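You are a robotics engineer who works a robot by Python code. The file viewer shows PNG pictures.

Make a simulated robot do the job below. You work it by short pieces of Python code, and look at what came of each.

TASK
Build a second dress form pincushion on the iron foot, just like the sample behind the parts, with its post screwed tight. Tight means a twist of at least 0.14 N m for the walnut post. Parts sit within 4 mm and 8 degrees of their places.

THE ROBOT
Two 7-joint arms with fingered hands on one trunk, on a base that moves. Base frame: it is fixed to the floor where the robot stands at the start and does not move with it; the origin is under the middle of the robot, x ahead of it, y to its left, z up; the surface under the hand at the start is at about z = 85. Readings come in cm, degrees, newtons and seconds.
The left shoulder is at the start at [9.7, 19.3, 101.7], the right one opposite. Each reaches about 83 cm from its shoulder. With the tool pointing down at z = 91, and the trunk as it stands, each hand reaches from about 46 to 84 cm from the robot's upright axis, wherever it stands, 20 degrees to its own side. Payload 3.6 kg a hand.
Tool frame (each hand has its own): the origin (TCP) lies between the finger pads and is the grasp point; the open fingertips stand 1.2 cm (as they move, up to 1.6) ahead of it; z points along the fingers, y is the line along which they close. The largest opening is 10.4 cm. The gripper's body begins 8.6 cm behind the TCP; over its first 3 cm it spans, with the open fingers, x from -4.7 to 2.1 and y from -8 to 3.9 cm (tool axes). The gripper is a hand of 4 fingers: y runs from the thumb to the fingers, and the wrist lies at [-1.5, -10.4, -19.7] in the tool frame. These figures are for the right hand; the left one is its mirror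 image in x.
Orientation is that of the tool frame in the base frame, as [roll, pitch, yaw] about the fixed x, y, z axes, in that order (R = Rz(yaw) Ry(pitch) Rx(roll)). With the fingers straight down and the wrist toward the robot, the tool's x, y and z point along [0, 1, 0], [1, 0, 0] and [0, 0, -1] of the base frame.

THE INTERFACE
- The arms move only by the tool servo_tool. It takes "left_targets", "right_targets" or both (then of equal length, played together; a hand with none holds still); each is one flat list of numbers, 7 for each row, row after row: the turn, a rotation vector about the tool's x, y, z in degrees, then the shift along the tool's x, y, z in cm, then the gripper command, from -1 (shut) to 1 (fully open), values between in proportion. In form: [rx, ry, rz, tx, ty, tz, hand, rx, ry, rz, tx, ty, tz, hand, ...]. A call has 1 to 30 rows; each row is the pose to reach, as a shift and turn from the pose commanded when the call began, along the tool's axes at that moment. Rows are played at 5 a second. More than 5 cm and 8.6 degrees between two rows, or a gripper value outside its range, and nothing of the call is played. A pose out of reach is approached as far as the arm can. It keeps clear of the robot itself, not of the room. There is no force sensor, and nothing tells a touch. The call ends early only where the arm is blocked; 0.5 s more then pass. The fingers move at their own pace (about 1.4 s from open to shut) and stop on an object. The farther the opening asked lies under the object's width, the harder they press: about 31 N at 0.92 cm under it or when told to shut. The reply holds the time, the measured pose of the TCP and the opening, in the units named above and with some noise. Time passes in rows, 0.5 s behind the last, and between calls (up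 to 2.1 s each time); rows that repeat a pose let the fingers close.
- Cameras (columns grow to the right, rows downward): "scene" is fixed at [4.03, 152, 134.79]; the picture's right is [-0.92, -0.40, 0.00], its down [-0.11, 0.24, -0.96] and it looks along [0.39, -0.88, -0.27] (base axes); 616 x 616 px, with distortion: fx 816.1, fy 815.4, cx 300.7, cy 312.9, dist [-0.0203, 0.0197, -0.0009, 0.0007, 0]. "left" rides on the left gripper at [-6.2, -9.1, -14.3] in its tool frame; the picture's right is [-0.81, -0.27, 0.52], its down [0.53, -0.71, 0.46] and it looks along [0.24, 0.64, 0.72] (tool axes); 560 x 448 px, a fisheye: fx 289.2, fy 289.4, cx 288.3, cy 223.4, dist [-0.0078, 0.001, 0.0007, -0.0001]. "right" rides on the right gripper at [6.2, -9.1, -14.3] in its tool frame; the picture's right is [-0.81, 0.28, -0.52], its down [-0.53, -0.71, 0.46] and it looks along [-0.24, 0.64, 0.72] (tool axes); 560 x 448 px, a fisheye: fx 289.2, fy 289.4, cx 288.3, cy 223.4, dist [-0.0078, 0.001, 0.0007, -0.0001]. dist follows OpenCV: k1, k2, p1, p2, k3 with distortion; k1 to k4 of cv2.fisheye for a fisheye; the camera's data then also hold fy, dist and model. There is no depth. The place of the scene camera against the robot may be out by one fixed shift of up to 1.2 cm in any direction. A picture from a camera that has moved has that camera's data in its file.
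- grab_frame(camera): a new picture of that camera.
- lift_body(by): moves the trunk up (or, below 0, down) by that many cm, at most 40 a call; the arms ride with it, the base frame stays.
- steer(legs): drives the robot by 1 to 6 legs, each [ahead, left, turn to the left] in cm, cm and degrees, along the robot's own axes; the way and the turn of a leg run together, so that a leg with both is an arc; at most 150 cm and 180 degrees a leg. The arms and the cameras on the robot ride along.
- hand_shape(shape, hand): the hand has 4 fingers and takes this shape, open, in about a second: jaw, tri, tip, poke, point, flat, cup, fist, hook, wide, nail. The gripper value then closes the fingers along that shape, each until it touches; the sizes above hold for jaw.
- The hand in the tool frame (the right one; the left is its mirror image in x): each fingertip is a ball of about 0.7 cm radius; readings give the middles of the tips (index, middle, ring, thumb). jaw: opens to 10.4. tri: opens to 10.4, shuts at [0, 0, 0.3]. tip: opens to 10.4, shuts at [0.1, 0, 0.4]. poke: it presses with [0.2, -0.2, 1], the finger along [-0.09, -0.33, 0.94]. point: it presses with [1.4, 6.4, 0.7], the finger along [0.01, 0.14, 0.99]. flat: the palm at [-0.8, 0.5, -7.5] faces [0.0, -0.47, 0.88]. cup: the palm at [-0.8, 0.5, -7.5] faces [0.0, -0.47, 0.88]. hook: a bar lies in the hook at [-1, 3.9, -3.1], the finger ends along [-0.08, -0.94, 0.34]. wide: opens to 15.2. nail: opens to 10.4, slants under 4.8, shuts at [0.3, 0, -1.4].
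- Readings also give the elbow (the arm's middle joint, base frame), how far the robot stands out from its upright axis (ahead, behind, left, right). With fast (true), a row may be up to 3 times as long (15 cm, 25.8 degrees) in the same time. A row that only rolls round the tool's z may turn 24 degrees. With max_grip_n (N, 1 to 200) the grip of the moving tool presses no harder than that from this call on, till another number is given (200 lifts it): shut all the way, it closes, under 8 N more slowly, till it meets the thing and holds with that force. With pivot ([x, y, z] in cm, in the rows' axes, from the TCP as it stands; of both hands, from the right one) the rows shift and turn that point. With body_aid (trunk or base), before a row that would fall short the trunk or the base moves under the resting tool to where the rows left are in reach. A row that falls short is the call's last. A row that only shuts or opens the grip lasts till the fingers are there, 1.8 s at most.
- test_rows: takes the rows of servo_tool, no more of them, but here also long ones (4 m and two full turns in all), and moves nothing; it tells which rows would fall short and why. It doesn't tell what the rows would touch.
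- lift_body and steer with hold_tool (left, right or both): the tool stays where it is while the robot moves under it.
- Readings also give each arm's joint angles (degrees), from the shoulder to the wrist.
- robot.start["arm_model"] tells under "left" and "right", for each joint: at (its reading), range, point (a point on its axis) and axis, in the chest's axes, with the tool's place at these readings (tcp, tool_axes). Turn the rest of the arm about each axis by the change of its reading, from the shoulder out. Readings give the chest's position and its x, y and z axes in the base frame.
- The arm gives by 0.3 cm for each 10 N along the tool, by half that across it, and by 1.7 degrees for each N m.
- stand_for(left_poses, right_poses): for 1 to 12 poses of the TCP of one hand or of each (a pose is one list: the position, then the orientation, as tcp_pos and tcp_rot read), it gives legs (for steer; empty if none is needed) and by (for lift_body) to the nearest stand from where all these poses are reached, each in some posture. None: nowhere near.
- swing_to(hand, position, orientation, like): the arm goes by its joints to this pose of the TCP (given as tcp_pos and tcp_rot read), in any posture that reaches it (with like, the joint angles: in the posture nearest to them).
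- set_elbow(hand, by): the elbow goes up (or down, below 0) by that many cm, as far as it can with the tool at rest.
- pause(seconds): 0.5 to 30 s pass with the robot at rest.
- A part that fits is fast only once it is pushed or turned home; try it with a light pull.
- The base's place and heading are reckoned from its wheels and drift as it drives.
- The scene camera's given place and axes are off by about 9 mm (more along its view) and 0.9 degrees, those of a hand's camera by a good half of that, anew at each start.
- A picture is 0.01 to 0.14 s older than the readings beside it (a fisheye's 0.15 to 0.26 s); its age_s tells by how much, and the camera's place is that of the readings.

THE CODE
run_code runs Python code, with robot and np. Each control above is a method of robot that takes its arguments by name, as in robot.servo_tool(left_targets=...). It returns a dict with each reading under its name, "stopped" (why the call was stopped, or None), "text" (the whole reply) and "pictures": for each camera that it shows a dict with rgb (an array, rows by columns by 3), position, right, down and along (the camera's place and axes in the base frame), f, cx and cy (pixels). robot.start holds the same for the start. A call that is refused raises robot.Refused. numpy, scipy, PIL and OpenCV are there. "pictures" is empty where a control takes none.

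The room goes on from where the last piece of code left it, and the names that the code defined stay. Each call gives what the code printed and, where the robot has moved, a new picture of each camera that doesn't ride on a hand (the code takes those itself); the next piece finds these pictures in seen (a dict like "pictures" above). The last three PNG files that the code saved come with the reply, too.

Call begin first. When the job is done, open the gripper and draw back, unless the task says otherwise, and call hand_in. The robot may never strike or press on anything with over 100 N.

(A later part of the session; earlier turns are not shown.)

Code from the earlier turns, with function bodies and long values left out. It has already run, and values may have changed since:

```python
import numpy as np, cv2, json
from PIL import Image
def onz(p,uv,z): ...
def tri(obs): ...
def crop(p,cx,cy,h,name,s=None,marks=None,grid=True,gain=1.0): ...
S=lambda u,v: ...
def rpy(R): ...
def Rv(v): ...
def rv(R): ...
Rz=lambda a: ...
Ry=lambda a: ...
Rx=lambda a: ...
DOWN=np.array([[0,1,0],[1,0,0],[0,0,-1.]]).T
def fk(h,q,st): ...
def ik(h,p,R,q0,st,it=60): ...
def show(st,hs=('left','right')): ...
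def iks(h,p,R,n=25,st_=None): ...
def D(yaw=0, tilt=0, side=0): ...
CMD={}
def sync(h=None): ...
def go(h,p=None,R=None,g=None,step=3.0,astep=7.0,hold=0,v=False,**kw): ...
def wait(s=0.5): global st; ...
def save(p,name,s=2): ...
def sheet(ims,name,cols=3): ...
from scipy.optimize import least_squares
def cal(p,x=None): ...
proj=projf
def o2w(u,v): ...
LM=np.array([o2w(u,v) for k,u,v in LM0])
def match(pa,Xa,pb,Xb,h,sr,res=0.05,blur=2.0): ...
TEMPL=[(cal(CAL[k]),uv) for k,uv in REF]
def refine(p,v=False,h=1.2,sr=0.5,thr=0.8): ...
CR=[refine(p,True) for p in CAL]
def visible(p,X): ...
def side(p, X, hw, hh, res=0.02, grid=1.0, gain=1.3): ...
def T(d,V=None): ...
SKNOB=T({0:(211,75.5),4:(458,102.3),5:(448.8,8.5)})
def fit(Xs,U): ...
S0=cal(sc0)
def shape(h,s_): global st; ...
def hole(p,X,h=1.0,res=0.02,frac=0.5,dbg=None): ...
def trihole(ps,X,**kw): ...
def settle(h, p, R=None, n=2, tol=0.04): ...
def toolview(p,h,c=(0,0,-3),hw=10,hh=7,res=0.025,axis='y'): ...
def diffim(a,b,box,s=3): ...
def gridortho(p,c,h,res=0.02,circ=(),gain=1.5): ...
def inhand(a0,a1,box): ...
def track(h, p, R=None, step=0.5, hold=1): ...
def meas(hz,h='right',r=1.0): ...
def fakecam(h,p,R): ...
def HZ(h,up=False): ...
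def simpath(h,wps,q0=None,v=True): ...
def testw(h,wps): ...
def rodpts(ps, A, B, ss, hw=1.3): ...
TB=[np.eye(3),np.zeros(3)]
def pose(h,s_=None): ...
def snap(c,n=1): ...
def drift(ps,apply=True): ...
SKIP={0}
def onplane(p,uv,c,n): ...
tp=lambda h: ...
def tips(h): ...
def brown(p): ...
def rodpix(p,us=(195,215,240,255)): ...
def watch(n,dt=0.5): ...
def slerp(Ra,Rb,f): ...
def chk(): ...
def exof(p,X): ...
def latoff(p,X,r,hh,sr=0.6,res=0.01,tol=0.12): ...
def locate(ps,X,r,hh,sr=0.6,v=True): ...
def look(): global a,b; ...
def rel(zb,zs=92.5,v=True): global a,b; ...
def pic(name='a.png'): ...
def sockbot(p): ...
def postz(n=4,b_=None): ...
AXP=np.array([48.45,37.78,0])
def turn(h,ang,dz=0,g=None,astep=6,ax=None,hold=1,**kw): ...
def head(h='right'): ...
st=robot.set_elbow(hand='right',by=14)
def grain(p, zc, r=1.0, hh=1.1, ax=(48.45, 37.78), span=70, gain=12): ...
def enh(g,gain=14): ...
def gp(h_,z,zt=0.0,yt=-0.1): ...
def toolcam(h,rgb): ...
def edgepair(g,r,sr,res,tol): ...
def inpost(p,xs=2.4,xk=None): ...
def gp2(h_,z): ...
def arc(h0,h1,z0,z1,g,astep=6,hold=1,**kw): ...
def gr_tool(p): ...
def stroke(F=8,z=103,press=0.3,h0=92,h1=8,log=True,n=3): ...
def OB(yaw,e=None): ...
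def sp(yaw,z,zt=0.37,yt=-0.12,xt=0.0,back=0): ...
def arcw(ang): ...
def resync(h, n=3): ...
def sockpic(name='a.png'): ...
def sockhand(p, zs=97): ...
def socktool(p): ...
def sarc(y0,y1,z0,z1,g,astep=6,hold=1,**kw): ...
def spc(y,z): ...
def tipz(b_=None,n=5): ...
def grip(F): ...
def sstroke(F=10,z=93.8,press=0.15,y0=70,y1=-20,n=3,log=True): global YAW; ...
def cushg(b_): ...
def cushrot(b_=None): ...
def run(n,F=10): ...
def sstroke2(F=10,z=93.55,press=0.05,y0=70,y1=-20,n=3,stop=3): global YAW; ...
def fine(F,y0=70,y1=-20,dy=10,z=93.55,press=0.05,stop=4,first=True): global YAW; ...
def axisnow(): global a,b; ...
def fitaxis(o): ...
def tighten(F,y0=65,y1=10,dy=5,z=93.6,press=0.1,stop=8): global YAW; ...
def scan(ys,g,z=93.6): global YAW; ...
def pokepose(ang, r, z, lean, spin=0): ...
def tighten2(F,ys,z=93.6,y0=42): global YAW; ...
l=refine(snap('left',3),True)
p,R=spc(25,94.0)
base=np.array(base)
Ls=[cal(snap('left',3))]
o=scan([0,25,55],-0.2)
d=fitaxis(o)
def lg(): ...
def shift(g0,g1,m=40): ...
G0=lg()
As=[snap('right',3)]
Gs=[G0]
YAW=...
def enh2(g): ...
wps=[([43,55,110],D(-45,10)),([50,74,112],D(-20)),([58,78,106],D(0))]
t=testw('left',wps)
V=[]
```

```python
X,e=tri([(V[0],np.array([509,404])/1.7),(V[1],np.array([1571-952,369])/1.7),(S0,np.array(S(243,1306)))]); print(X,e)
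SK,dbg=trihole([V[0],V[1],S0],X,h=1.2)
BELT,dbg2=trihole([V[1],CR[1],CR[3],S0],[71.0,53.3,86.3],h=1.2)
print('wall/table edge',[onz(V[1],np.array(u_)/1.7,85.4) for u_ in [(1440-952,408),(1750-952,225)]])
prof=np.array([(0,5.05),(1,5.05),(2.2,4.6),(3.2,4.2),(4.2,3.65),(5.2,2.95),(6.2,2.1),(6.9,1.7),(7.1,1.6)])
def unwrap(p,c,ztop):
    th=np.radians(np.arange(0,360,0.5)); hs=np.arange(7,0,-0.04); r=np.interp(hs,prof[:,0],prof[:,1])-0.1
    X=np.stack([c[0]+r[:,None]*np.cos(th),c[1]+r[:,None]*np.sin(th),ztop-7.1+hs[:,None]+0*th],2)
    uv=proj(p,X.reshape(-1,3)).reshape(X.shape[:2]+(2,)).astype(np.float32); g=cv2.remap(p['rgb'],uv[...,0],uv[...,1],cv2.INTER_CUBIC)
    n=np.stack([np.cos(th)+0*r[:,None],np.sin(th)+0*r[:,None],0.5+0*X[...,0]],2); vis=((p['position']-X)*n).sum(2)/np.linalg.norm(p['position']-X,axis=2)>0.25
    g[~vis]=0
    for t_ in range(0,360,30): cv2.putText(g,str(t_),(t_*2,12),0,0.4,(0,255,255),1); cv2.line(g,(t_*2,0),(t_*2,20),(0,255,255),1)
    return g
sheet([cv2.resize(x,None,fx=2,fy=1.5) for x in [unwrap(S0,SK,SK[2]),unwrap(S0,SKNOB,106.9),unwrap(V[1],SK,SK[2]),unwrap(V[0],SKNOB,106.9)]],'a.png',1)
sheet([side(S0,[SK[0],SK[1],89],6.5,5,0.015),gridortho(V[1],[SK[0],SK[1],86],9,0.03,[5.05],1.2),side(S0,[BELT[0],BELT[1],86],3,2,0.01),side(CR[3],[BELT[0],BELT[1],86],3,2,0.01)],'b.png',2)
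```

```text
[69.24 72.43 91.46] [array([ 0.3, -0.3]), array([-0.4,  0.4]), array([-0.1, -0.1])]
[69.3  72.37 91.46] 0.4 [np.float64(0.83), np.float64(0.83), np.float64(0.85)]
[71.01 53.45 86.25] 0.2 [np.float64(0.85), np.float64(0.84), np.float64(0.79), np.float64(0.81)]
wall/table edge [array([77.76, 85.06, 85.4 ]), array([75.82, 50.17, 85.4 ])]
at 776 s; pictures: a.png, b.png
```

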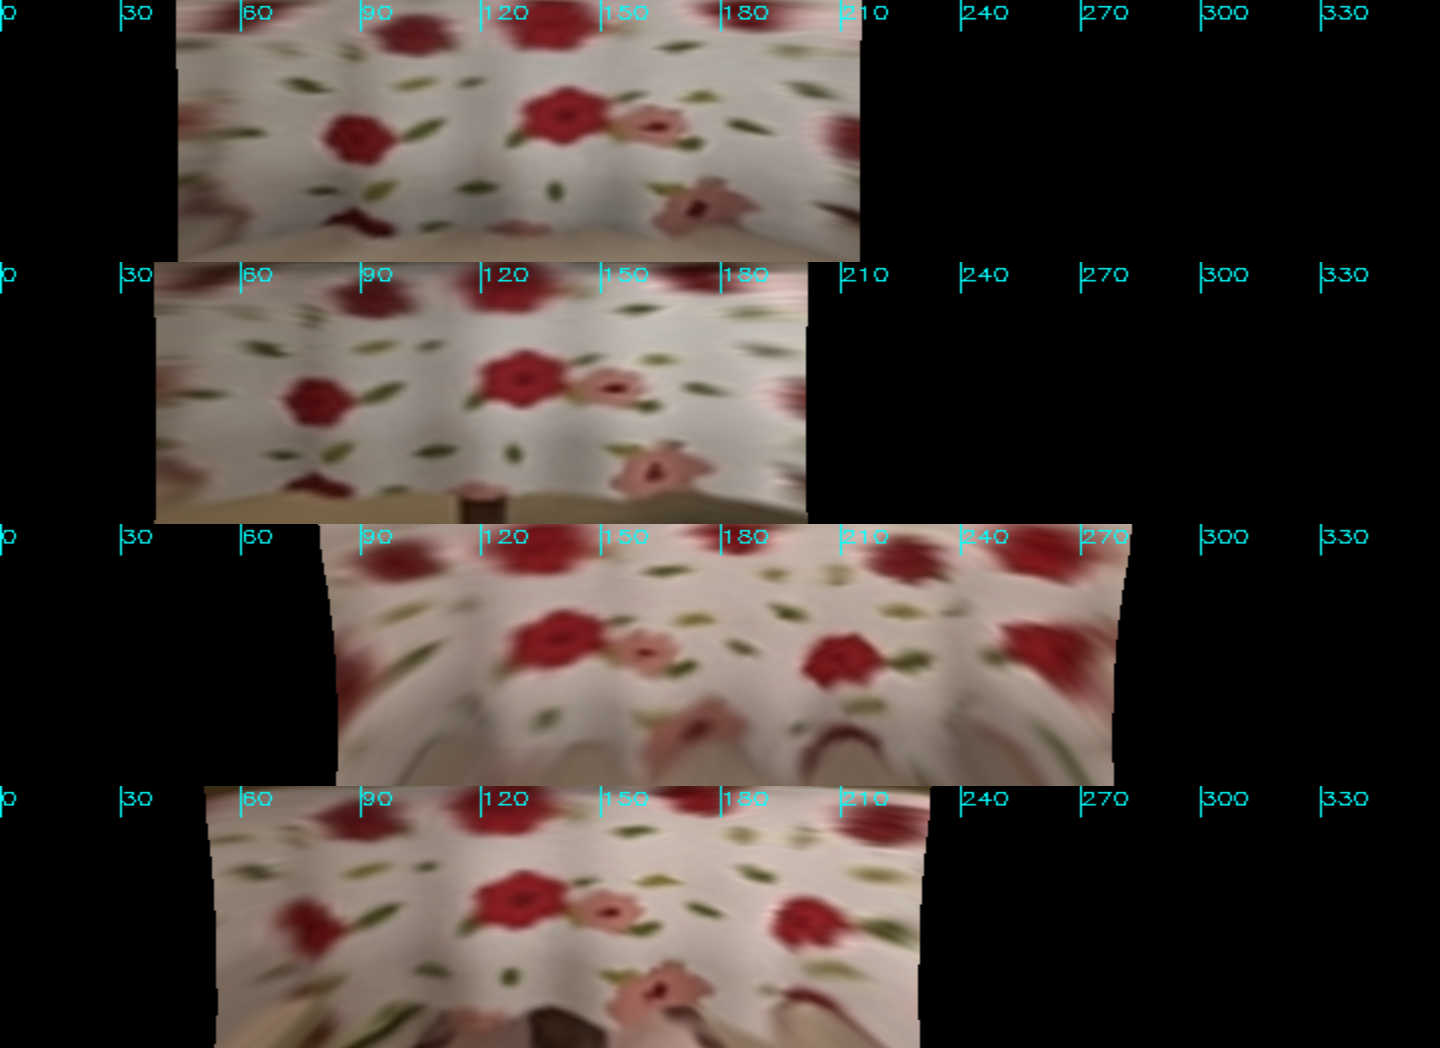

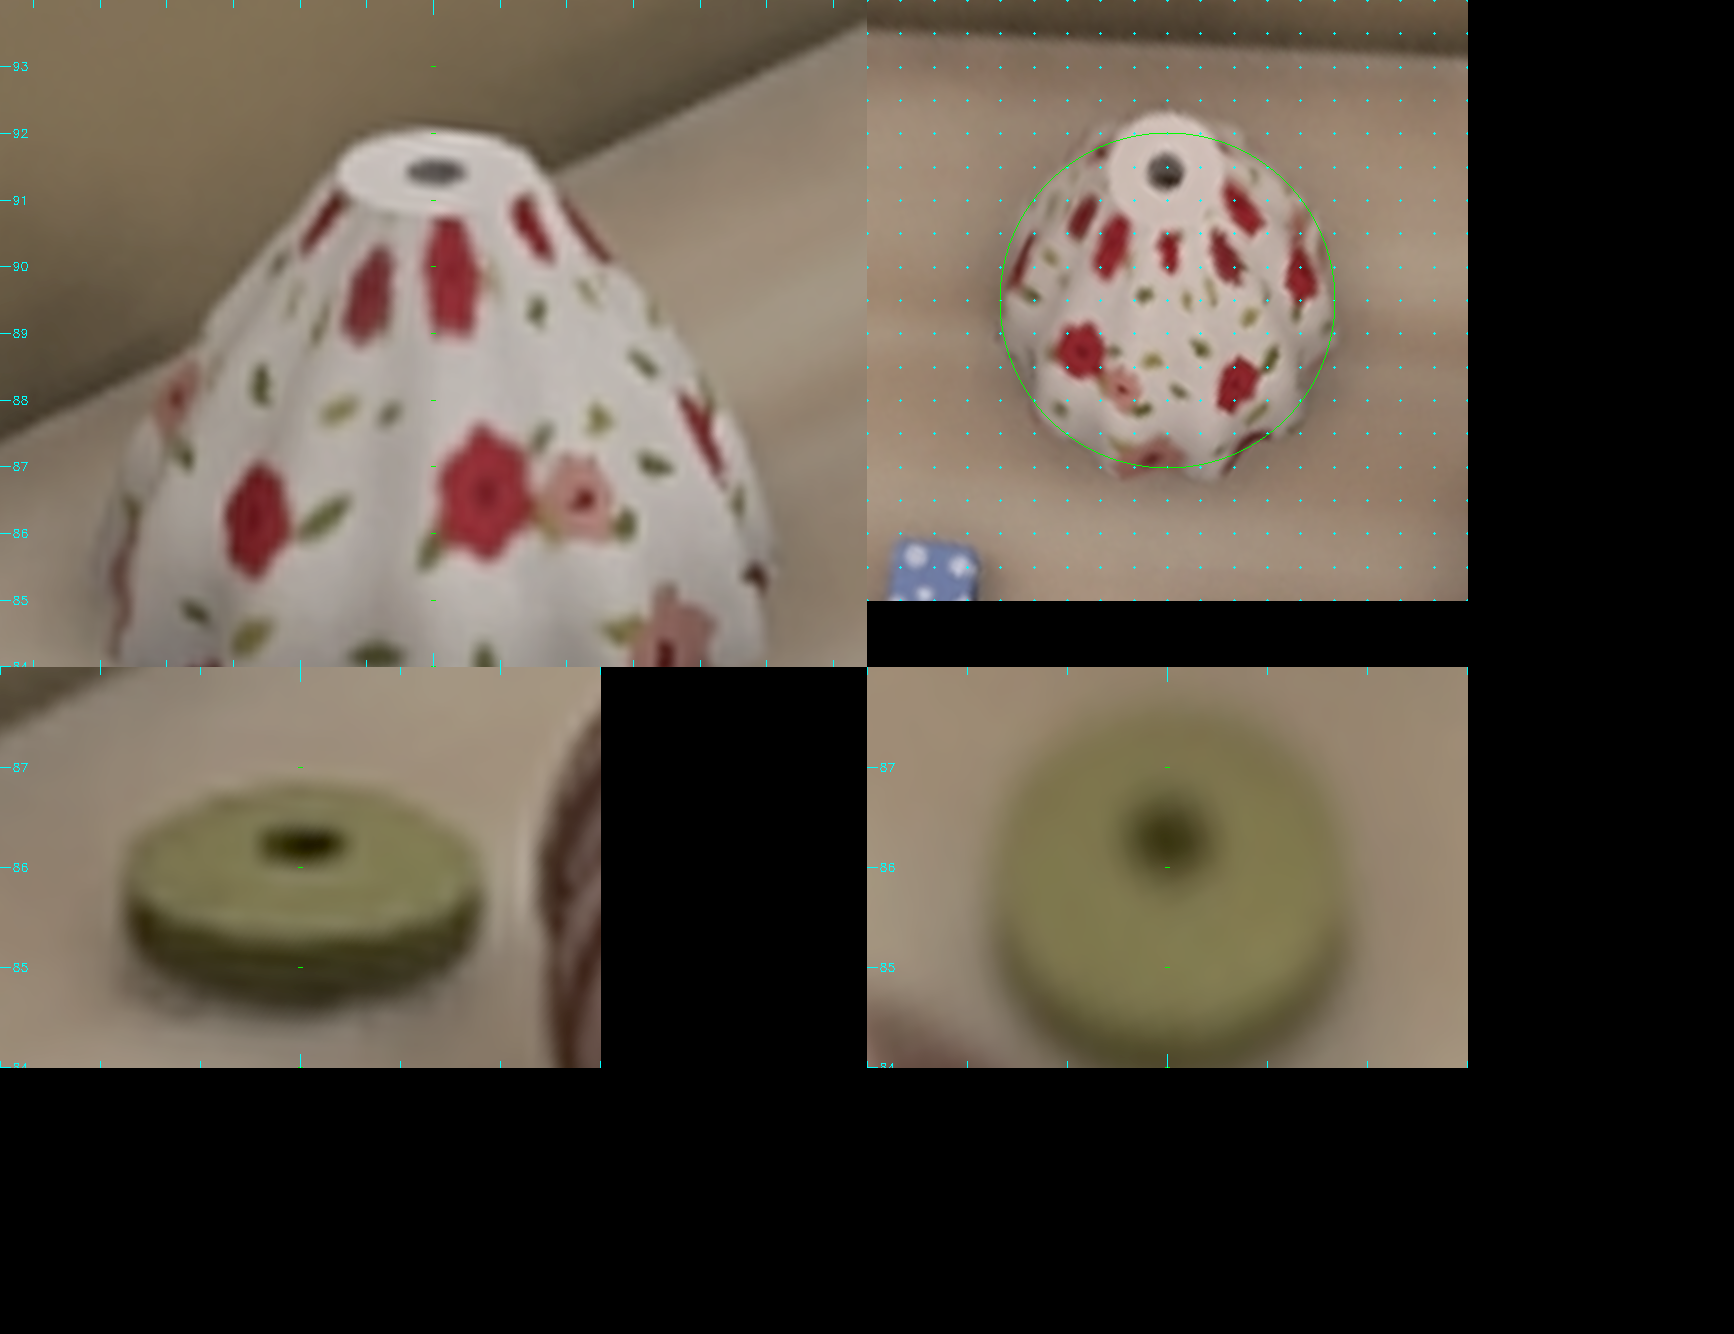

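```python
go('right',[50,0,120],D(30),v=True)
st=robot.steer(legs=[[-7,10,0]]); show(st); wait(0.5); sync()
ps=[snap('right',2),snap('left',2)]
go('left',[46,66,112],D(-20),v=True); wait(0.5); ps.append(snap('left',2))
drift(ps)
def OL(yaw,e=65): return Rz(yaw)@Rx(-(90-e))@DOWN
def axpose(R,c,z,t=(0,0,0.3)): return np.array([c[0],c[1],z])-R@np.array(t),R
wps=[([56,76,106],OL(20)),axpose(OL(47),SK,97),axpose(OL(47),SK,87.2),axpose(OL(47),SK,95),([60,76,104],OL(40)),([52,72,118],OL(36.5)),axpose(OL(36.5),AXP,119),axpose(OL(36.5),AXP,102.5)]
simpath('left',wps); print(testw('left',wps))
```

```text
right at [50.16, 0.63, 119.97] [-179.8, 0.0, 119.7] err [-0.05  0.52  0.02] [-0.1   0.17 -0.4 ] w 4.18 q [151.  78. -85. 111. 106. -85.   9.]
t 779.9 stopped None base [-0.32, 39.56, 0.5] chest [4.55, 39.92, 118.91] [0.8904, 0.0044, -0.4552]
  left [50.79, 88.24, 106.02] [180.0, 0.1, 90.2] w 15.2 q [-27.8, 96.3, 65.1, 90.5, 89.7, -63.1, 6.9] elb [11.95, 89.98, 120.8]
  right [42.75, 10.8, 119.91] [-179.8, 0.1, 119.8] w 4.18 q [150.6, 77.5, -85.2, 110.7, 106.3, -85.3, 8.9] elb [14.33, -9.01, 123.82]
left at [45.99, 66.07, 111.93] [-179.7, -0.1, 70.2] err [-0.11 -0.03 -0.02] [0.2  0.25 0.1 ] w 15.2 q [-20. 105.  69. 119.  94. -69.  26.]
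drift 28 [ 0.24 -0.25 -0.18  0.03] 0.207220058184987
[ 56.  76. 106.] [-31. 103.  63. 100.  87. -50.  53.] err 0.0 elb [ 15.  89. 122.] wr [ 43.  82. 123.]
[69.2  72.45 97.27] [-48. 132.  59.  78.  64. -46. 103.] err 0.01 elb [ 29.  81. 122.] wr [ 55.  71. 115.]
[69.2  72.45 87.47] [-59. 136.  57.  72.  53. -37. 113.] err 0.0 elb [ 30.  79. 118.] wr [ 55.  71. 105.]
[69.2  72.45 95.27] [-50. 133.  58.  78.  62. -44. 105.] err 0.0 elb [ 29.  80. 122.] wr [ 55.  71. 113.]
[ 60.  76. 104.] [-32. 112.  57.  99.  68. -52.  89.] err 0.0 elb [ 19.  87. 124.] wr [ 46.  77. 121.]
[ 52.  72. 118.] [-13. 107.  66. 111.  81. -75.  83.] err 0.0 elb [ 15.  88. 126.] wr [ 38.  74. 135.]
[ 46.51  38.44 119.27] [-10. 145.  71. 121.  90. -75. 138.] err 6.49 elb [ 24.  75. 139.] wr [ 33.  48. 137.]
[ 46.51  38.44 102.77] [ -64.  145.   97.  130.   55. -109.  147.] err 10.61 elb [ 34.  75. 118.] wr [ 34.  46. 121.]
16
left hand would fall short: row 14, 15, 16 (row 14: joint 2 at its end (1 is at the shoulder); short by 5.1 cm and 0.0 degrees; another posture of the arm reaches the last pose; with body_aid the robot looks for a place from which the rows are in reach)
left fingertips at the last pose, as now bent (base frame): [[53.0, 43.7, 104.4], [52.1, 45.0, 103.6], [51.1, 46.4, 103.3], [39.3, 34.3, 104.2]]
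at 783 s; pictures: scene
```

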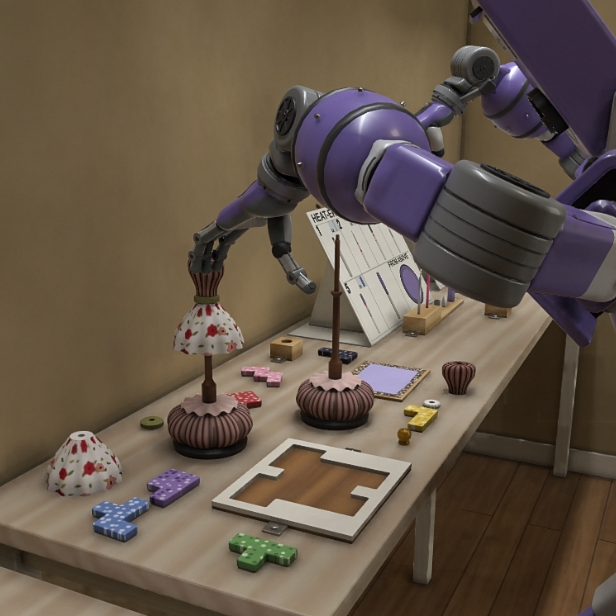

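```python
for w in (wps[2],wps[-2],wps[-1]):
    print(w[0]); [print('  ',round(m),np.round(q),e.round()) for m,q,e in iks('left',*w,40)[:5]]
q,e=ik('left',np.array([50,75,130.]),OL(20),[120,50,-70,110,70,-80,70],st); print(q,e)
_=simpath('left',wps,q)
```

```text
[69.2  72.45 87.47]
   61 [ 91.  47. -70.  72.  39. -54.  91.] [ 28.  80. 108.]
   53 [ 76.  39. -40.  72.  28. -62.  77.] [ 27.  77. 103.]
   48 [ 68.  27. -16.  72.  15. -67.  62.] [27. 73. 98.]
   36 [ 114.   47. -111.   72.   50.  -42.  108.] [ 30.  80. 116.]
   35 [ 115.   46. -112.   73.   51.  -41.  108.] [ 30.  80. 116.]
[ 46.51  38.44 119.27]
   17 [ 150.   23.  -86.  115. -100.   98.  -46.] [ 31.  69. 134.]
   10 [ 143.   22.  -80.  115. -103.  105.  -47.] [ 33.  69. 131.]
   9 [ 142.   22.  -79.  115. -104.  106.  -48.] [ 33.  68. 131.]
   8 [162.  23. -99. 115. -93.  87. -45.] [ 28.  69. 138.]
   7 [ 140.   22.  -76.  115.   75. -108.  132.] [ 34.  68. 130.]
[ 46.51  38.44 102.77]
   18 [ 138.   21. -105.  126.   61.  -89.  153.] [ 35.  68. 128.]
   16 [ 127.   23.  -95.  126. -124.   99.  -33.] [ 36.  69. 123.]
   15 [ 148.   18. -114.  126.   65.  -80.  157.] [ 33.  66. 132.]
   15 [ 155.   14. -121.  126. -112.   72.  -19.] [ 32.  64. 136.]
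   14 [ 124.   23.  -92.  126.   54. -101.  145.] [ 36.  69. 121.]
[137.62  65.63 -57.74  87.49  86.44 -98.55  50.17] 0.0004559909170826568
[ 56.  76. 106.] [108.  78. -69. 100.  80. -59.  52.] err 0.0 elb [ 16.  89. 117.] wr [ 43.  82. 123.]
[69.2  72.45 97.27] [105.  51. -76.  78.  49. -62.  89.] err 0.0 elb [ 28.  82. 114.] wr [ 55.  71. 115.]
[69.2  72.45 87.47] [ 96.  48. -79.  72.  42. -52.  95.] err 0.0 elb [ 28.  80. 110.] wr [ 55.  71. 105.]
[69.2  72.45 95.27] [103.  50. -77.  78.  47. -60.  91.] err 0.0 elb [ 28.  81. 113.] wr [ 55.  71. 113.]
[ 60.  76. 104.] [108.  70. -72.  99.  60. -66.  81.] err 0.0 elb [ 19.  88. 117.] wr [ 46.  77. 121.]
[ 52.  72. 118.] [124.  73. -63. 111.  73. -88.  80.] err 0.0 elb [ 18.  88. 120.] wr [ 38.  74. 135.]
[ 46.51  38.44 119.27] [ 135.   20.  -71.  115.   71. -113.  130.] err 0.0 elb [ 35.  68. 128.] wr [ 32.  40. 137.]
[ 46.51  38.44 102.77] [ 119.   23.  -87.  126.   51. -106.  142.] err 0.0 elb [ 36.  69. 119.] wr [ 32.  40. 120.]
at 783 s; pictures: none, as the robot has not moved
```

```python
def swing(h,p,R,like=None):
    global st
    kw={} if like is None else {'like':[float(x) for x in like]}
    st=robot.swing_to(hand=h,position=[float(x) for x in TB[0].T@(np.array(p,float)-TB[1])],orientation=[float(x) for x in rpy(TB[0].T@R)],**kw)
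    CMD[h]=(np.array(p,float),R); show(st,[h])
    if st['stopped']: sync(h)
go('left',[48,80,130],OL(0),v=True)
q,e=ik('left',np.array([50,78,130.]),OL(10),[130,60,-60,90,80,-90,50],st); print(q,e)
swing('left',[50,78,130],OL(10),q)
YS=42
wps=[([56,76,106],OL(20)),axpose(OL(YS),SK,97),axpose(OL(YS),SK,87.2),axpose(OL(YS),SK,95),([60,76,104],OL(36)),([52,72,118],OL(31.5)),axpose(OL(31.5),AXP,119),axpose(OL(31.5),AXP,102.5)]
t=testw('left',wps); print(t)
go('left',*wps[0],g=0.55,max_grip_n=30,v=True); go('left',*wps[1],step=1.5,hold=2,v=True); wait(0.5); print(st['left_elbow'],st['left_fingertips'],st['left_gripper_width'])
l=refine(snap('left',3),True); b=cal(snap('scene',3)); print(hole(l,SK,1.2)[1]); save(l,'l.png')
```

```text
left at [47.77, 80.63, 130.17] [179.6, 25.2, 89.6] err [-0.09  0.27  0.05] [-0.2  -0.36 -0.3 ] w 15.2 q [-11. 112.  77.  68. 115. -90.  15.]
[136.23  64.98 -55.13  76.62  90.76 -99.09  33.19] 0.0006764936218550976
Traceback (most recent call last):
  File "code87", line 9, in <module>
    swing('left',[50,78,130],OL(10),q)
    ~~~~~^^^^^^^^^^^^^^^^^^^^^^^^^^^^^
  File "code87", line 4, in swing
    st=robot.swing_to(hand=h,position=[float(x) for x in TB[0].T@(np.array(p,float)-TB[1])],orientation=[float(x) for x in rpy(TB[0].T@R)],**kw)
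Refused: it found no way there; nothing moved
at 785 s; pictures: scene
```

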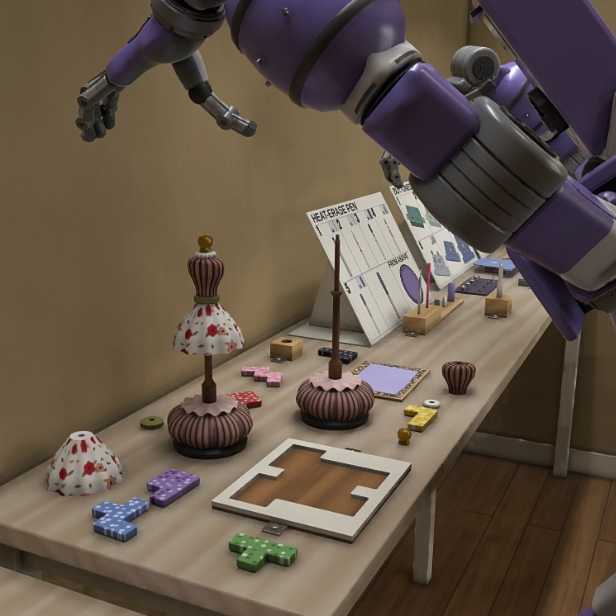

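```python
qa=np.array([-10,90,75,90,105,-85,10.]); qb=qa+[130,0,-130,0,0,0,0]
for q in (qa,qb): f=fk('left',q,st); print(f[0],rpy(f[1]),f[2][3])
P_,R_=fk('left',qa,st)[:2]; P_=TB[0]@P_+TB[1]; R_=TB[0]@R_
try:
    swing('left',P_,R_,qa); swing('left',P_,R_,qb)
except robot.Refused as ex: print('refused',ex)
```

```text
[ 43.    85.72 120.05] [175.24  18.59  88.57] [  8.4   90.4  119.74]
[ 43.01  85.72 120.05] [175.24  18.6   88.57] [  8.41  90.4  119.74]
t 786.4 stopped None base [-0.33, 39.59, 0.5] chest [4.6, 39.92, 118.86] [0.8893, 0.0045, -0.4573]
  left [43.04, 85.81, 120.15] [175.3, 18.9, 88.7] w 15.2 q [-8.7, 89.8, 73.8, 89.9, 105.1, -85.2, 10.1] elb [8.39, 90.13, 119.64]
t 790.5 stopped None base [-0.33, 39.59, 0.5] chest [4.59, 39.92, 118.86] [0.8893, 0.0045, -0.4573]
  left [43.05, 85.84, 120.18] [175.2, 18.2, 88.7] w 15.2 q [-8.6, 89.9, 73.8, 90.2, 104.6, -85.2, 10.0] elb [8.28, 90.52, 119.96]
at 790 s; pictures: scene
```

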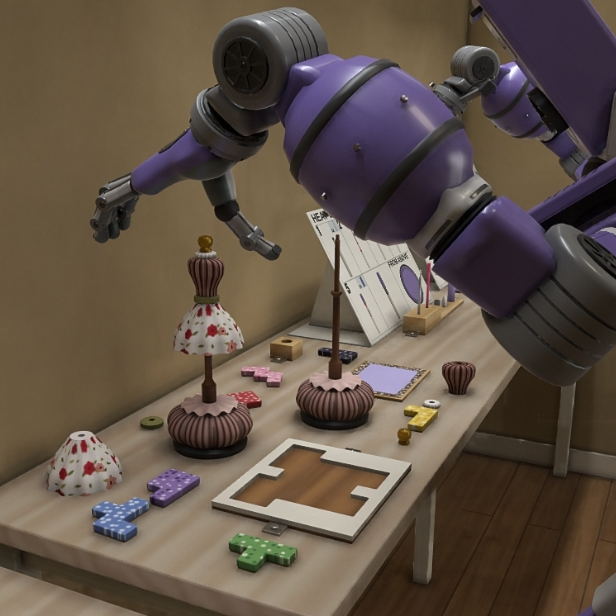

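```python
for qb in ([115,70,-60,95,90,-85,30.],[100,65,-50,90,80,-90,25.],[80,60,-30,90,70,-90,20.]):
    qb=np.array(qb); f=fk('left',qb,st); print(f[0],rpy(f[1]),f[2][3])
qb=np.array([115,70,-60,95,90,-85,30.]); P_,R_=fk('left',qb,st)[:2]; P_=TB[0]@P_+TB[1]; R_=TB[0]@R_
try: swing('left',P_,R_,qb)
except robot.Refused as ex: print('refused',ex)
print(st['text'][:300])
```

```text
[ 51.62  73.24 112.61] [-172.96   14.33   91.57] [ 19.22  87.71 118.9 ]
[ 52.57  75.8  105.39] [-165.86    8.17   93.32] [ 21.22  86.59 115.24]
[ 53.27  76.8  100.06] [-167.11    8.02   92.62] [ 21.1   85.55 109.76]
t 794.5 stopped None base [-0.33, 39.59, 0.5] chest [4.58, 39.92, 118.86] [0.8893, 0.0045, -0.4573]
  left [51.61, 73.3, 112.61] [-173.0, 14.4, 91.5] w 15.2 q [-16.9, 110.1, 58.4, 95.2, 105.3, -67.9, 27.7] elb [16.25, 87.45, 126.47]
time: 794.5
left_tcp_pos: [51.61, 73.3, 112.61]
left_tcp_rot: [-173.0, 14.4, 91.5]
left_gripper_width: 15.2
left_shape: wide
left_fingertips: [[-0.62, 8.14, -1.34], [1.06, 8.27, -1.31], [2.84, 8.25, -1.77], [-0.04, -8.37, -1.51]]
left_joint angles: [-16.9, 110.1, 58.4, 95.2, 105.3, -67.9, 27.7]
left
at 795 s; pictures: scene
```

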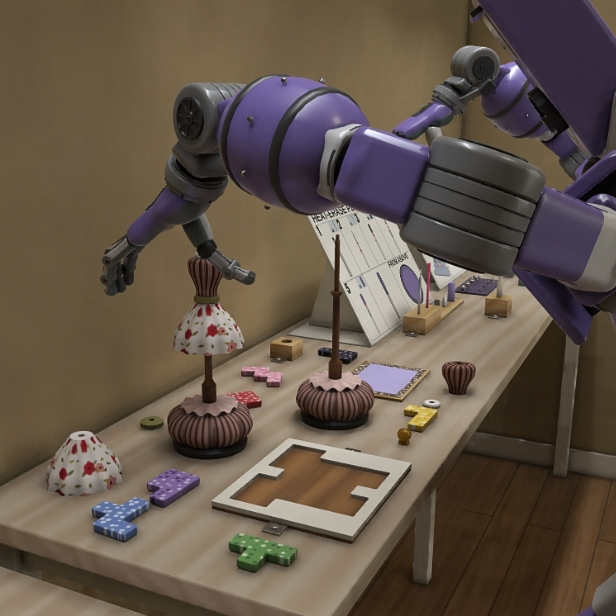

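```python
import copy
def simbase(h,wps,dx,dy,q0=None,dz=0):
    global st
    keep=st; s2=dict(st); s2['chest position']=list(np.array(st['chest position'])+[dx,dy,dz]); st=s2
    try:
        q=np.array(keep[h+'_joint angles'] if q0 is None else q0,float); pa,Ra=fk(h,q,st)[:2]; res=[]
        for p,R in wps:
            p=np.array(p,float); d=rv(R@Ra.T); n=max(1,int(max(np.linalg.norm(p-pa)/4,np.linalg.norm(d)/10))); mx=0
            for i in range(1,n+1): q,e=ik(h,pa+(p-pa)*i/n,Rv(d*i/n)@Ra,q,st,30); mx=max(mx,e)
            pa,Ra=p,R; res.append((round(mx,1),q.round()))
    finally: st=keep
    return res
wps=[([56,76,106],OL(20)),axpose(OL(YS),SK,97),axpose(OL(YS),SK,87.2),axpose(OL(YS),SK,95),([60,76,104],OL(36)),([52,72,118],OL(31.5)),axpose(OL(31.5),AXP,118),axpose(OL(31.5),AXP,102.5)]
for dx,dy in [(0,-10),(-3,-10),(-5,-10),(0,-16),(-3,-16),(-6,-16),(-10,-16),(-4,-22),(-10,-22)]:
    r_=simbase('left',wps,dx,dy); print(dx,dy,[float(x[0]) for x in r_],r_[2][1],r_[-2][1],r_[-1][1])
```

```text
Traceback (most recent call last):
  File "code90", line 13, in <module>
    wps=[([56,76,106],OL(20)),axpose(OL(YS),SK,97),axpose(OL(YS),SK,87.2),axpose(OL(YS),SK,95),([60,76,104],OL(36)),([52,72,118],OL(31.5)),axpose(OL(31.5),AXP,118),axpose(OL(31.5),AXP,102.5)]
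                                        ^^
NameError: name 'YS' is not defined
at 795 s; pictures: none, as the robot has not moved
```

```python
YS=42
wps=[([56,76,106],OL(20)),axpose(OL(YS),SK,97),axpose(OL(YS),SK,87.2),axpose(OL(YS),SK,95),([60,76,104],OL(36)),([52,72,118],OL(31.5)),axpose(OL(31.5),AXP,118),axpose(OL(31.5),AXP,102.5)]
for dx,dy in [(0,-10),(-3,-10),(-5,-10),(0,-16),(-3,-16),(-6,-16),(-10,-16),(-4,-22),(-10,-22)]:
    r_=simbase('left',wps,dx,dy); print(dx,dy,[float(x[0]) for x in r_],r_[2][1],r_[-2][1],r_[-1][1])
```

```text
0 -10 [0.0, 0.0, 0.0, 0.0, 0.0, 0.0, 0.0, 0.0] [-57. 134.  45.  56.  90. -19.  75.] [ -3. 140.  60. 126.  89. -69. 122.] [-20. 145.  49. 137.  57. -65. 149.]
-3 -10 [0.0, 0.0, 0.0, 0.0, 0.0, 0.0, 0.0, 0.0] [-64. 141.  51.  41. 109. -22.  54.] [ -2. 144.  55. 120.  90. -63. 119.] [-22. 145.  49. 131.  58. -62. 144.]
-5 -10 [0.0, 0.0, 0.9, 0.0, 0.0, 0.0, 0.0, 0.0] [-64. 145.  44.  35. 123. -20.  47.] [ -5. 145.  55. 116.  89. -63. 117.] [-24. 145.  50. 126.  58. -61. 141.]
0 -16 [0.0, 0.0, 0.0, 0.0, 0.0, 0.0, 0.0, 0.0] [-64. 134.  50.  40. 125. -21.  36.] [  8. 134.  46. 128.  91. -61. 113.] [-11. 136.  36. 139.  53. -57. 143.]
-3 -16 [0.0, 0.0, 1.1, 0.0, 0.0, 0.0, 0.0, 0.0] [-64. 144.  29.  28. 162. -21.  19.] [ 14. 145.  32. 122.  97. -47. 110.] [ -7. 145.  28. 133.  54. -46. 147.]
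-6 -16 [0.0, 5.7, 4.8, 1.7, 0.1, 0.0, 0.0, 0.0] [-64. 145.  32.  29. 154. -17.  25.] [ -1. 137.  49. 116.  89. -60. 108.] [-17. 138.  40. 126.  57. -53. 135.]
-10 -16 [0.3, 9.1, 13.6, 4.6, 2.7, 0.0, 0.0, 0.0] [-64. 145.  37.  30. 135. -14.  41.] [-24. 133.  74. 107.  80. -73. 102.] [-39. 131.  64. 117.  57. -63. 119.]
-4 -22 [0.1, 4.2, 10.6, 6.4, 2.3, 3.6, 23.1, 24.1] [-64. 142.  29.  27. 162. -18.  17.] [ -41.  145.   81.    4.  131. -106.    8.] [-63. 145.  81.   4. 142. -95.  -4.]
-10 -22 [4.8, 9.2, 13.0, 10.8, 6.8, 2.6, 21.6, 22.2] [-64. 145.  25.  26. 162. -13.  23.] [-45. 145. 103.   4. 115. -98.   6.] [-64. 145. 103.   4. 125. -89.  -5.]
at 795 s; pictures: none, as the robot has not moved
```

```python
resync('left'); go('left',[50,86,112],OL(0),g=0.55,max_grip_n=30,v=True)
st=robot.steer(legs=[[0,-10,0]]); show(st); wait(0.5); sync()
ps=[snap('right',2),snap('left',2)]
go('left',[45,62,112],D(-20),v=True); wait(0.5); ps.append(snap('left',2))
drift(ps)
wps=[([50,74,110],OL(0))]+wps
simpath('left',wps); print(testw('left',wps))
l=refine(ps[-1],True); a=refine(ps[0],True); b=cal(snap('scene',4))
X=locate([l,a,b],[AXP[0],AXP[1],110],0.38,1.5,sr=0.7); X2=locate([l,a,b],[AXP[0],AXP[1],98],0.5,1.5,sr=0.7)
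sheet([side(p,[X[0],X[1],110],3,7,0.02) for p in (l,a,b)],'a.png',3)
```

```text
left at [49.78, 86.3, 112.23] [179.9, 24.7, 89.9] err [-0.07 -0.06  0.11] [ 0.3  -0.09 -0.12] w 11.86 q [-17.  98.  58.  76. 118. -69.   0.]
t 798.0 stopped None base [-0.07, 29.78, 0.4] chest [4.68, 29.67, 118.9] [0.8893, 0.0055, -0.4572]
  left [49.91, 76.16, 112.1] [179.9, 24.8, 90.0] w 11.85 q [-17.0, 98.4, 58.4, 76.3, 118.4, -69.3, 0.0] elb [11.94, 79.4, 122.24]
  right [42.94, 0.5, 119.84] [-179.8, 0.1, 119.8] w 4.18 q [150.8, 77.4, -85.1, 110.6, 106.4, -85.5, 8.9] elb [14.61, -19.35, 123.42]
left at [44.92, 62.11, 112.15] [-179.9, 0.1, 70.0] err [ 0.04 -0.24  0.03] [-0.06  0.13 -0.07] w 11.85 q [ -8.  98.  58. 115.  98. -72.  13.]
drift 33 [-0.02  0.35  0.31 -0.11] 0.1242851298846972
[ 50.  74. 110.] [-16.  97.  54.  83. 117. -65.   3.] err 0.0 elb [ 12.  80. 121.] wr [ 40.  84. 127.]
[ 56.  76. 106.] [-21. 102.  49.  82. 106. -48.  26.] err 0.01 elb [ 14.  79. 122.] wr [ 43.  82. 123.]
[69.21 72.46 97.27] [-42. 131.  40.  63.  97. -27.  69.] err 0.01 elb [ 28.  71. 124.] wr [ 55.  73. 115.]
[69.21 72.46 87.47] [-55. 135.  39.  56.  95. -16.  74.] err 0.0 elb [ 30.  70. 119.] wr [ 55.  73. 105.]
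[69.21 72.46 95.27] [-44. 132.  40.  62.  96. -25.  71.] err 0.01 elb [ 28.  71. 123.] wr [ 55.  73. 113.]
[ 60.  76. 104.] [-19. 111.  37.  83.  93. -38.  57.] err 0.01 elb [ 17.  77. 125.] wr [ 46.  78. 121.]
[ 52.  72. 118.] [  7. 102.  41.  96.  92. -67.  55.] err 0.0 elb [ 11.  79. 125.] wr [ 38.  75. 135.]
[ 46.52  38.45 118.27] [  2. 142.  55. 126.  91. -64. 122.] err 0.0 elb [ 19.  66. 141.] wr [ 33.  41. 136.]
[ 46.52  38.45 102.77] [-19. 145.  47. 137.  57. -64. 150.] err 0.01 elb [ 27.  65. 135.] wr [ 33.  41. 120.]
16
every row is in reach
left fingertips at the last pose, as now bent (base frame): [[52.3, 41.5, 103.1], [51.6, 42.7, 102.2], [50.8, 44.2, 101.9], [40.8, 35.0, 102.9]]
refine 12 [-0.32  0.03 -0.21  0.02 -0.06  0.12] 0.12
refine 4 [-0.06 -0.14 -0.02  0.22 -0.13  0.17] 0.05
  loc [ 46.56  38.39 110.  ] [(np.float64(0.0), np.float64(0.36)), (np.float64(0.0), np.float64(0.33)), (np.float64(0.0), np.float64(0.33))]
  loc [46.56 38.41 98.  ] [(np.float64(0.02), np.float64(0.51)), (np.float64(0.0), np.float64(0.44)), (np.float64(-0.03), np.float64(0.5))]
at 800 s; pictures: scene, a.png
```

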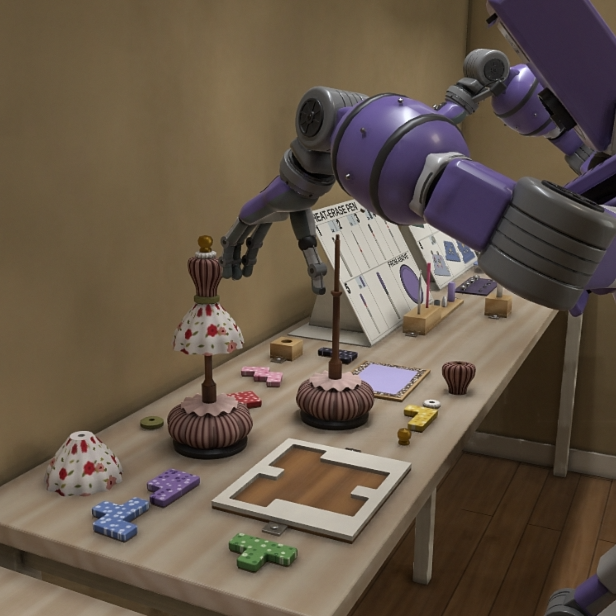

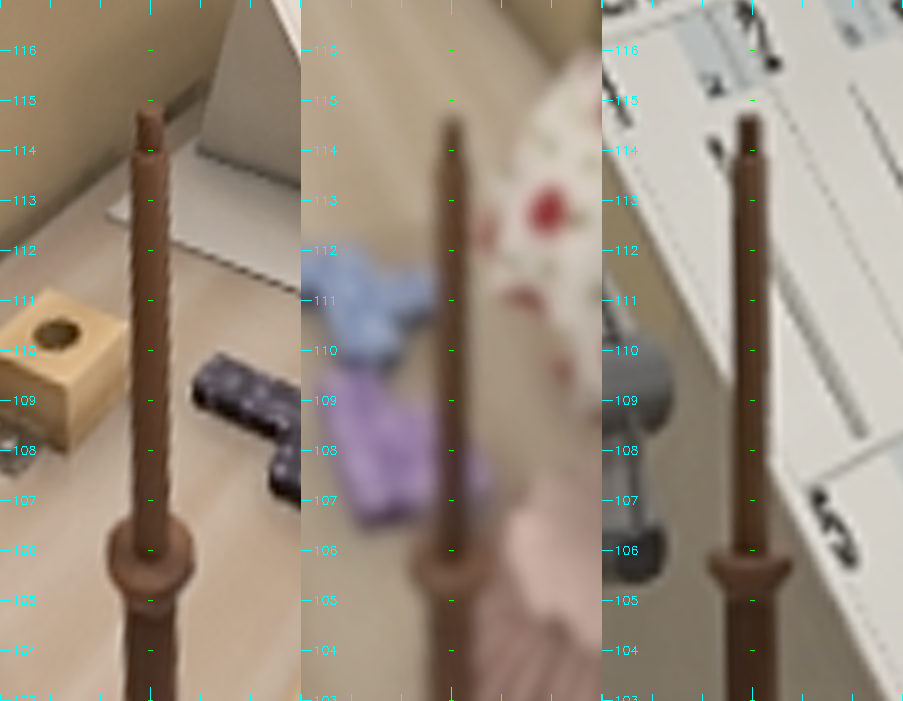

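```python
AXP[:2]=[46.57,38.4]
def drift2(ps):
    ob=[]
    for p in ps:
        q=cal(p)
        for j,(pa,u) in enumerate(TEMPL):
            if j in SKIP: continue
            m=match(pa,onz(pa,u,LM[j][2]),q,LM[j],1.3,1.0)
            if m and m[1]>0.82: ob.append((q,j,m[0]))
    c=np.array([48.,40,0])
    def f(x):
        R=Rz(x[2]); return np.r_[np.concatenate([proj(q,R.T@(LM[j]-c-[x[0],x[1],0])+c)[0]-uv for q,j,uv in ob]),x[2]*5]
    r=least_squares(f,np.zeros(3),loss='soft_l1',f_scale=0.5); print('drift',len(ob),r.x,np.median(np.abs(r.fun)))
    R=Rz(r.x[2]); t=c+[r.x[0],r.x[1],0]-R@c; TB[0]=R@TB[0]; TB[1]=R@TB[1]+t
    for h in CMD: CMD[h]=(R@CMD[h][0]+t,R@CMD[h][1])
dz_=TB[1][2]; TB[1][2]=0
for h in CMD: CMD[h]=(CMD[h][0]-[0,0,dz_],CMD[h][1])
drift2([snap('left',2)]); resync('left')
go('left',*wps[0],v=True); go('left',*wps[1],v=True); go('left',*wps[2],step=1.5,hold=2,v=True); wait(0.5); print(st['left_elbow'],st['left_fingertips'],st['left_gripper_width'])
l=snap('left',3); b=cal(snap('scene',3)); print(hole(cal(l),SK,1.2)[1],SK); save(l,'l.png')
```

```text
drift 12 [ 0.08 -0.12 -0.01] 0.13098212951751975
left at [49.72, 74.31, 110.18] [179.8, 25.1, 90.4] err [-0.    0.18  0.18] [-0.1  -0.18  0.29] w 11.85 q [-13.  96.  53.  83. 117. -65.   4.]
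left at [55.55, 76.23, 106.08] [179.7, 25.2, 110.2] err [-0.17  0.08  0.08] [-0.09 -0.32  0.14] w 11.91 q [-18. 102.  46.  82. 106. -48.  26.]
left at [68.71, 72.96, 97.48] [179.7, 25.2, 132.4] err [-0.23  0.31  0.21] [ 0.03 -0.34  0.34] w 11.91 q [-42. 130.  43.  64.  93. -29.  70.]
[26.89, 71.44, 123.5] [[-0.64, 6.61, -0.08], [1.06, 6.54, -0.06], [2.69, 6.73, -0.41], [-0.05, -6.66, -0.12]] 11.91
[69.12 72.36 91.46] [69.3  72.37 91.46]
at 806 s; pictures: scene, l.png
```

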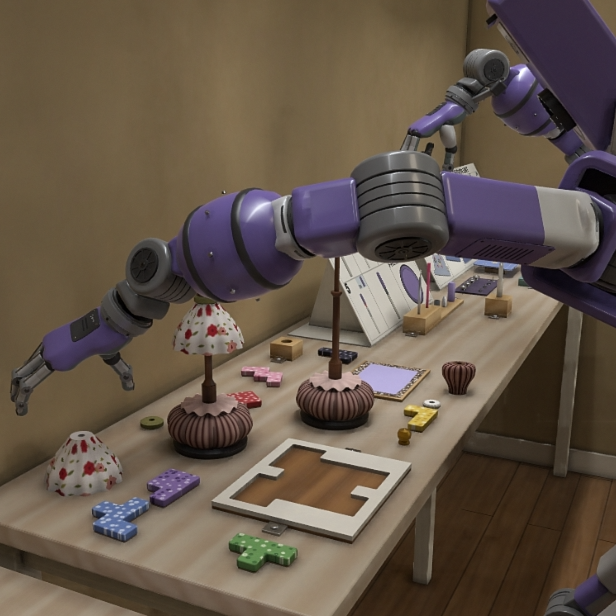

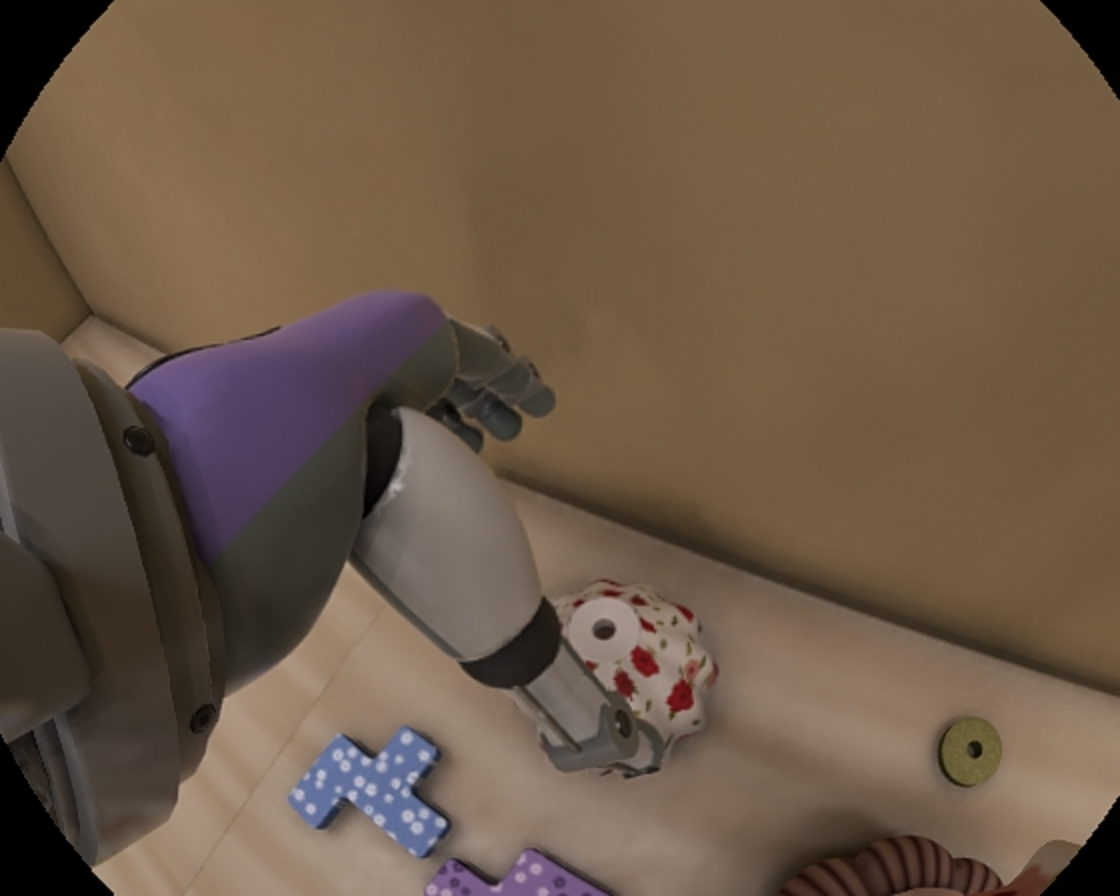

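```python
def SKP(yaw,c,z,xo=0.3):
    R=Rz(yaw)@Ry(-2.4)@Rx(-25)@DOWN
    return np.array([c[0],c[1],z])-Rz(yaw)@[0,xo,0],R
c=np.array([69.2,72.36])
resync('left'); go('left',*SKP(YS,c,91),step=1.5,hold=1); settle('left',*SKP(YS,c,88.2)); l=cal(snap('left',2)); print(hole(l,SK,1.2)[1]); print(tp('left'))
go('left',CMD['left'][0]-[0,0,1.1],step=0.5,hold=2,v=True); print(pose('left')[0],tp('left')); l0=cal(snap('left',2)); print(hole(l0,SK,1.2)[1]); b0=cal(snap('scene',3))
sheet([cv2.resize(l0['rgb'],None,fx=1.7,fy=1.7),crop(b0,90,450,70,None,s=5,gain=1.3,marks=proj(b0,tp('left')))],'a.png',2)
```

```text
left settled [69.62 72.11 88.24] [ 0.22 -0.03  0.04] [-0.39 -0.04  0.32] w 11.91
[69.36 72.26 91.46]
[[74.86 76.15 88.84]
 [73.8  77.25 88.09]
 [72.86 78.58 87.72]
 [64.69 67.63 88.12]]
left at [69.19, 72.26, 87.0] [177.6, 25.3, 131.5] err [ 0.08  0.04 -0.13] [-0.12  0.18  0.08] w 11.91 q [-55. 135.  38.  59.  79. -15.  91.]
[69.46 72.07 87.  ] [[74.7  76.11 87.6 ]
 [73.64 77.21 86.85]
 [72.7  78.54 86.48]
 [64.53 67.59 86.88]]
[69.25 72.44 91.46]
at 810 s; pictures: scene, a.png
```

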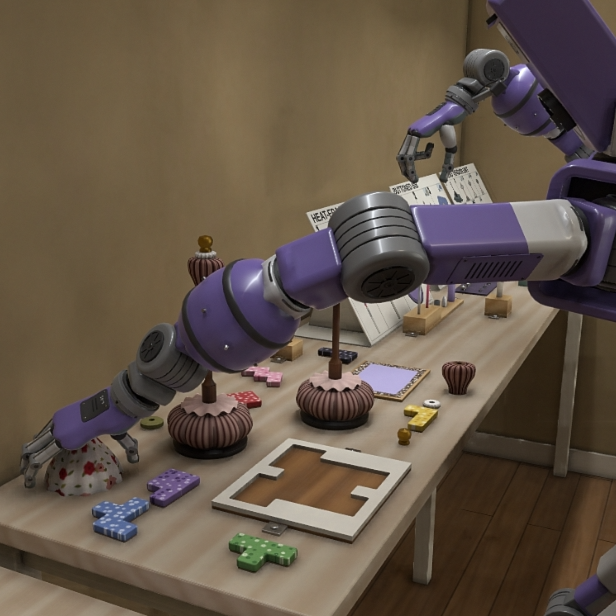

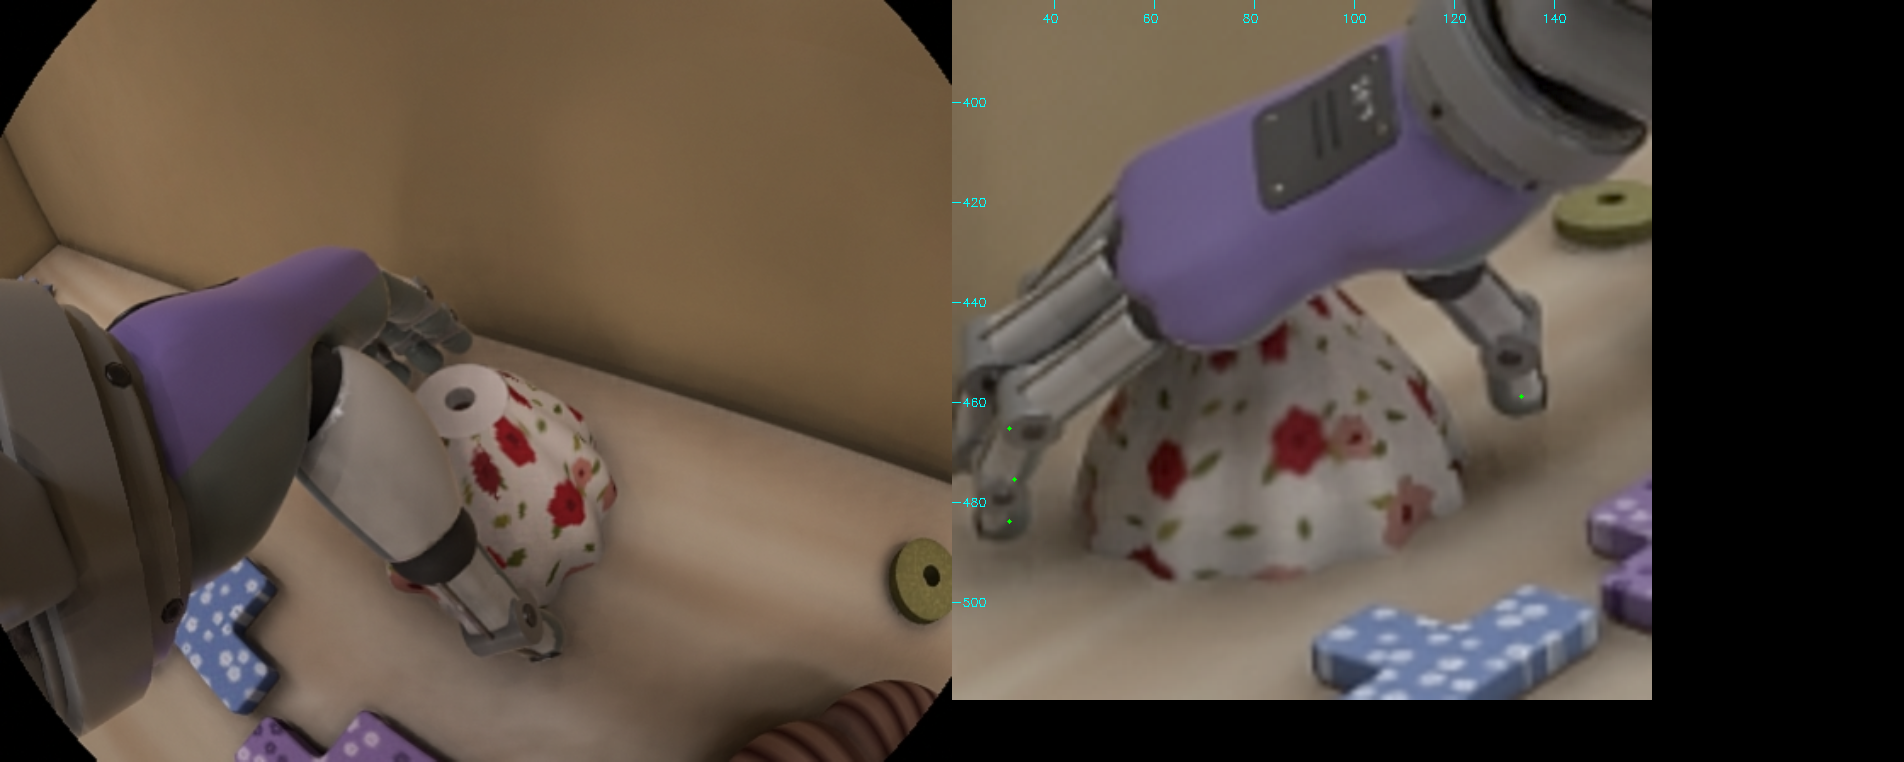

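```python
l0=snap('left',2); b0=snap('scene',2)
print(pose('left'),tp('left'))
Image.fromarray(cv2.resize(l0['rgb'],None,fx=2,fy=2,interpolation=cv2.INTER_CUBIC)).save('a.png')
Image.fromarray(cv2.resize(b0['rgb'],None,fx=2,fy=2,interpolation=cv2.INTER_CUBIC)).save('b.png')
```

```text
(array([69.46, 72.07, 87.  ]), array([[-0.6 ,  0.74,  0.31],
       [ 0.68,  0.67, -0.29],
       [-0.43,  0.04, -0.9 ]])) [[74.7  76.11 87.6 ]
 [73.64 77.21 86.85]
 [72.7  78.54 86.48]
 [64.53 67.59 86.88]]
at 810 s; pictures: a.png, b.png
```

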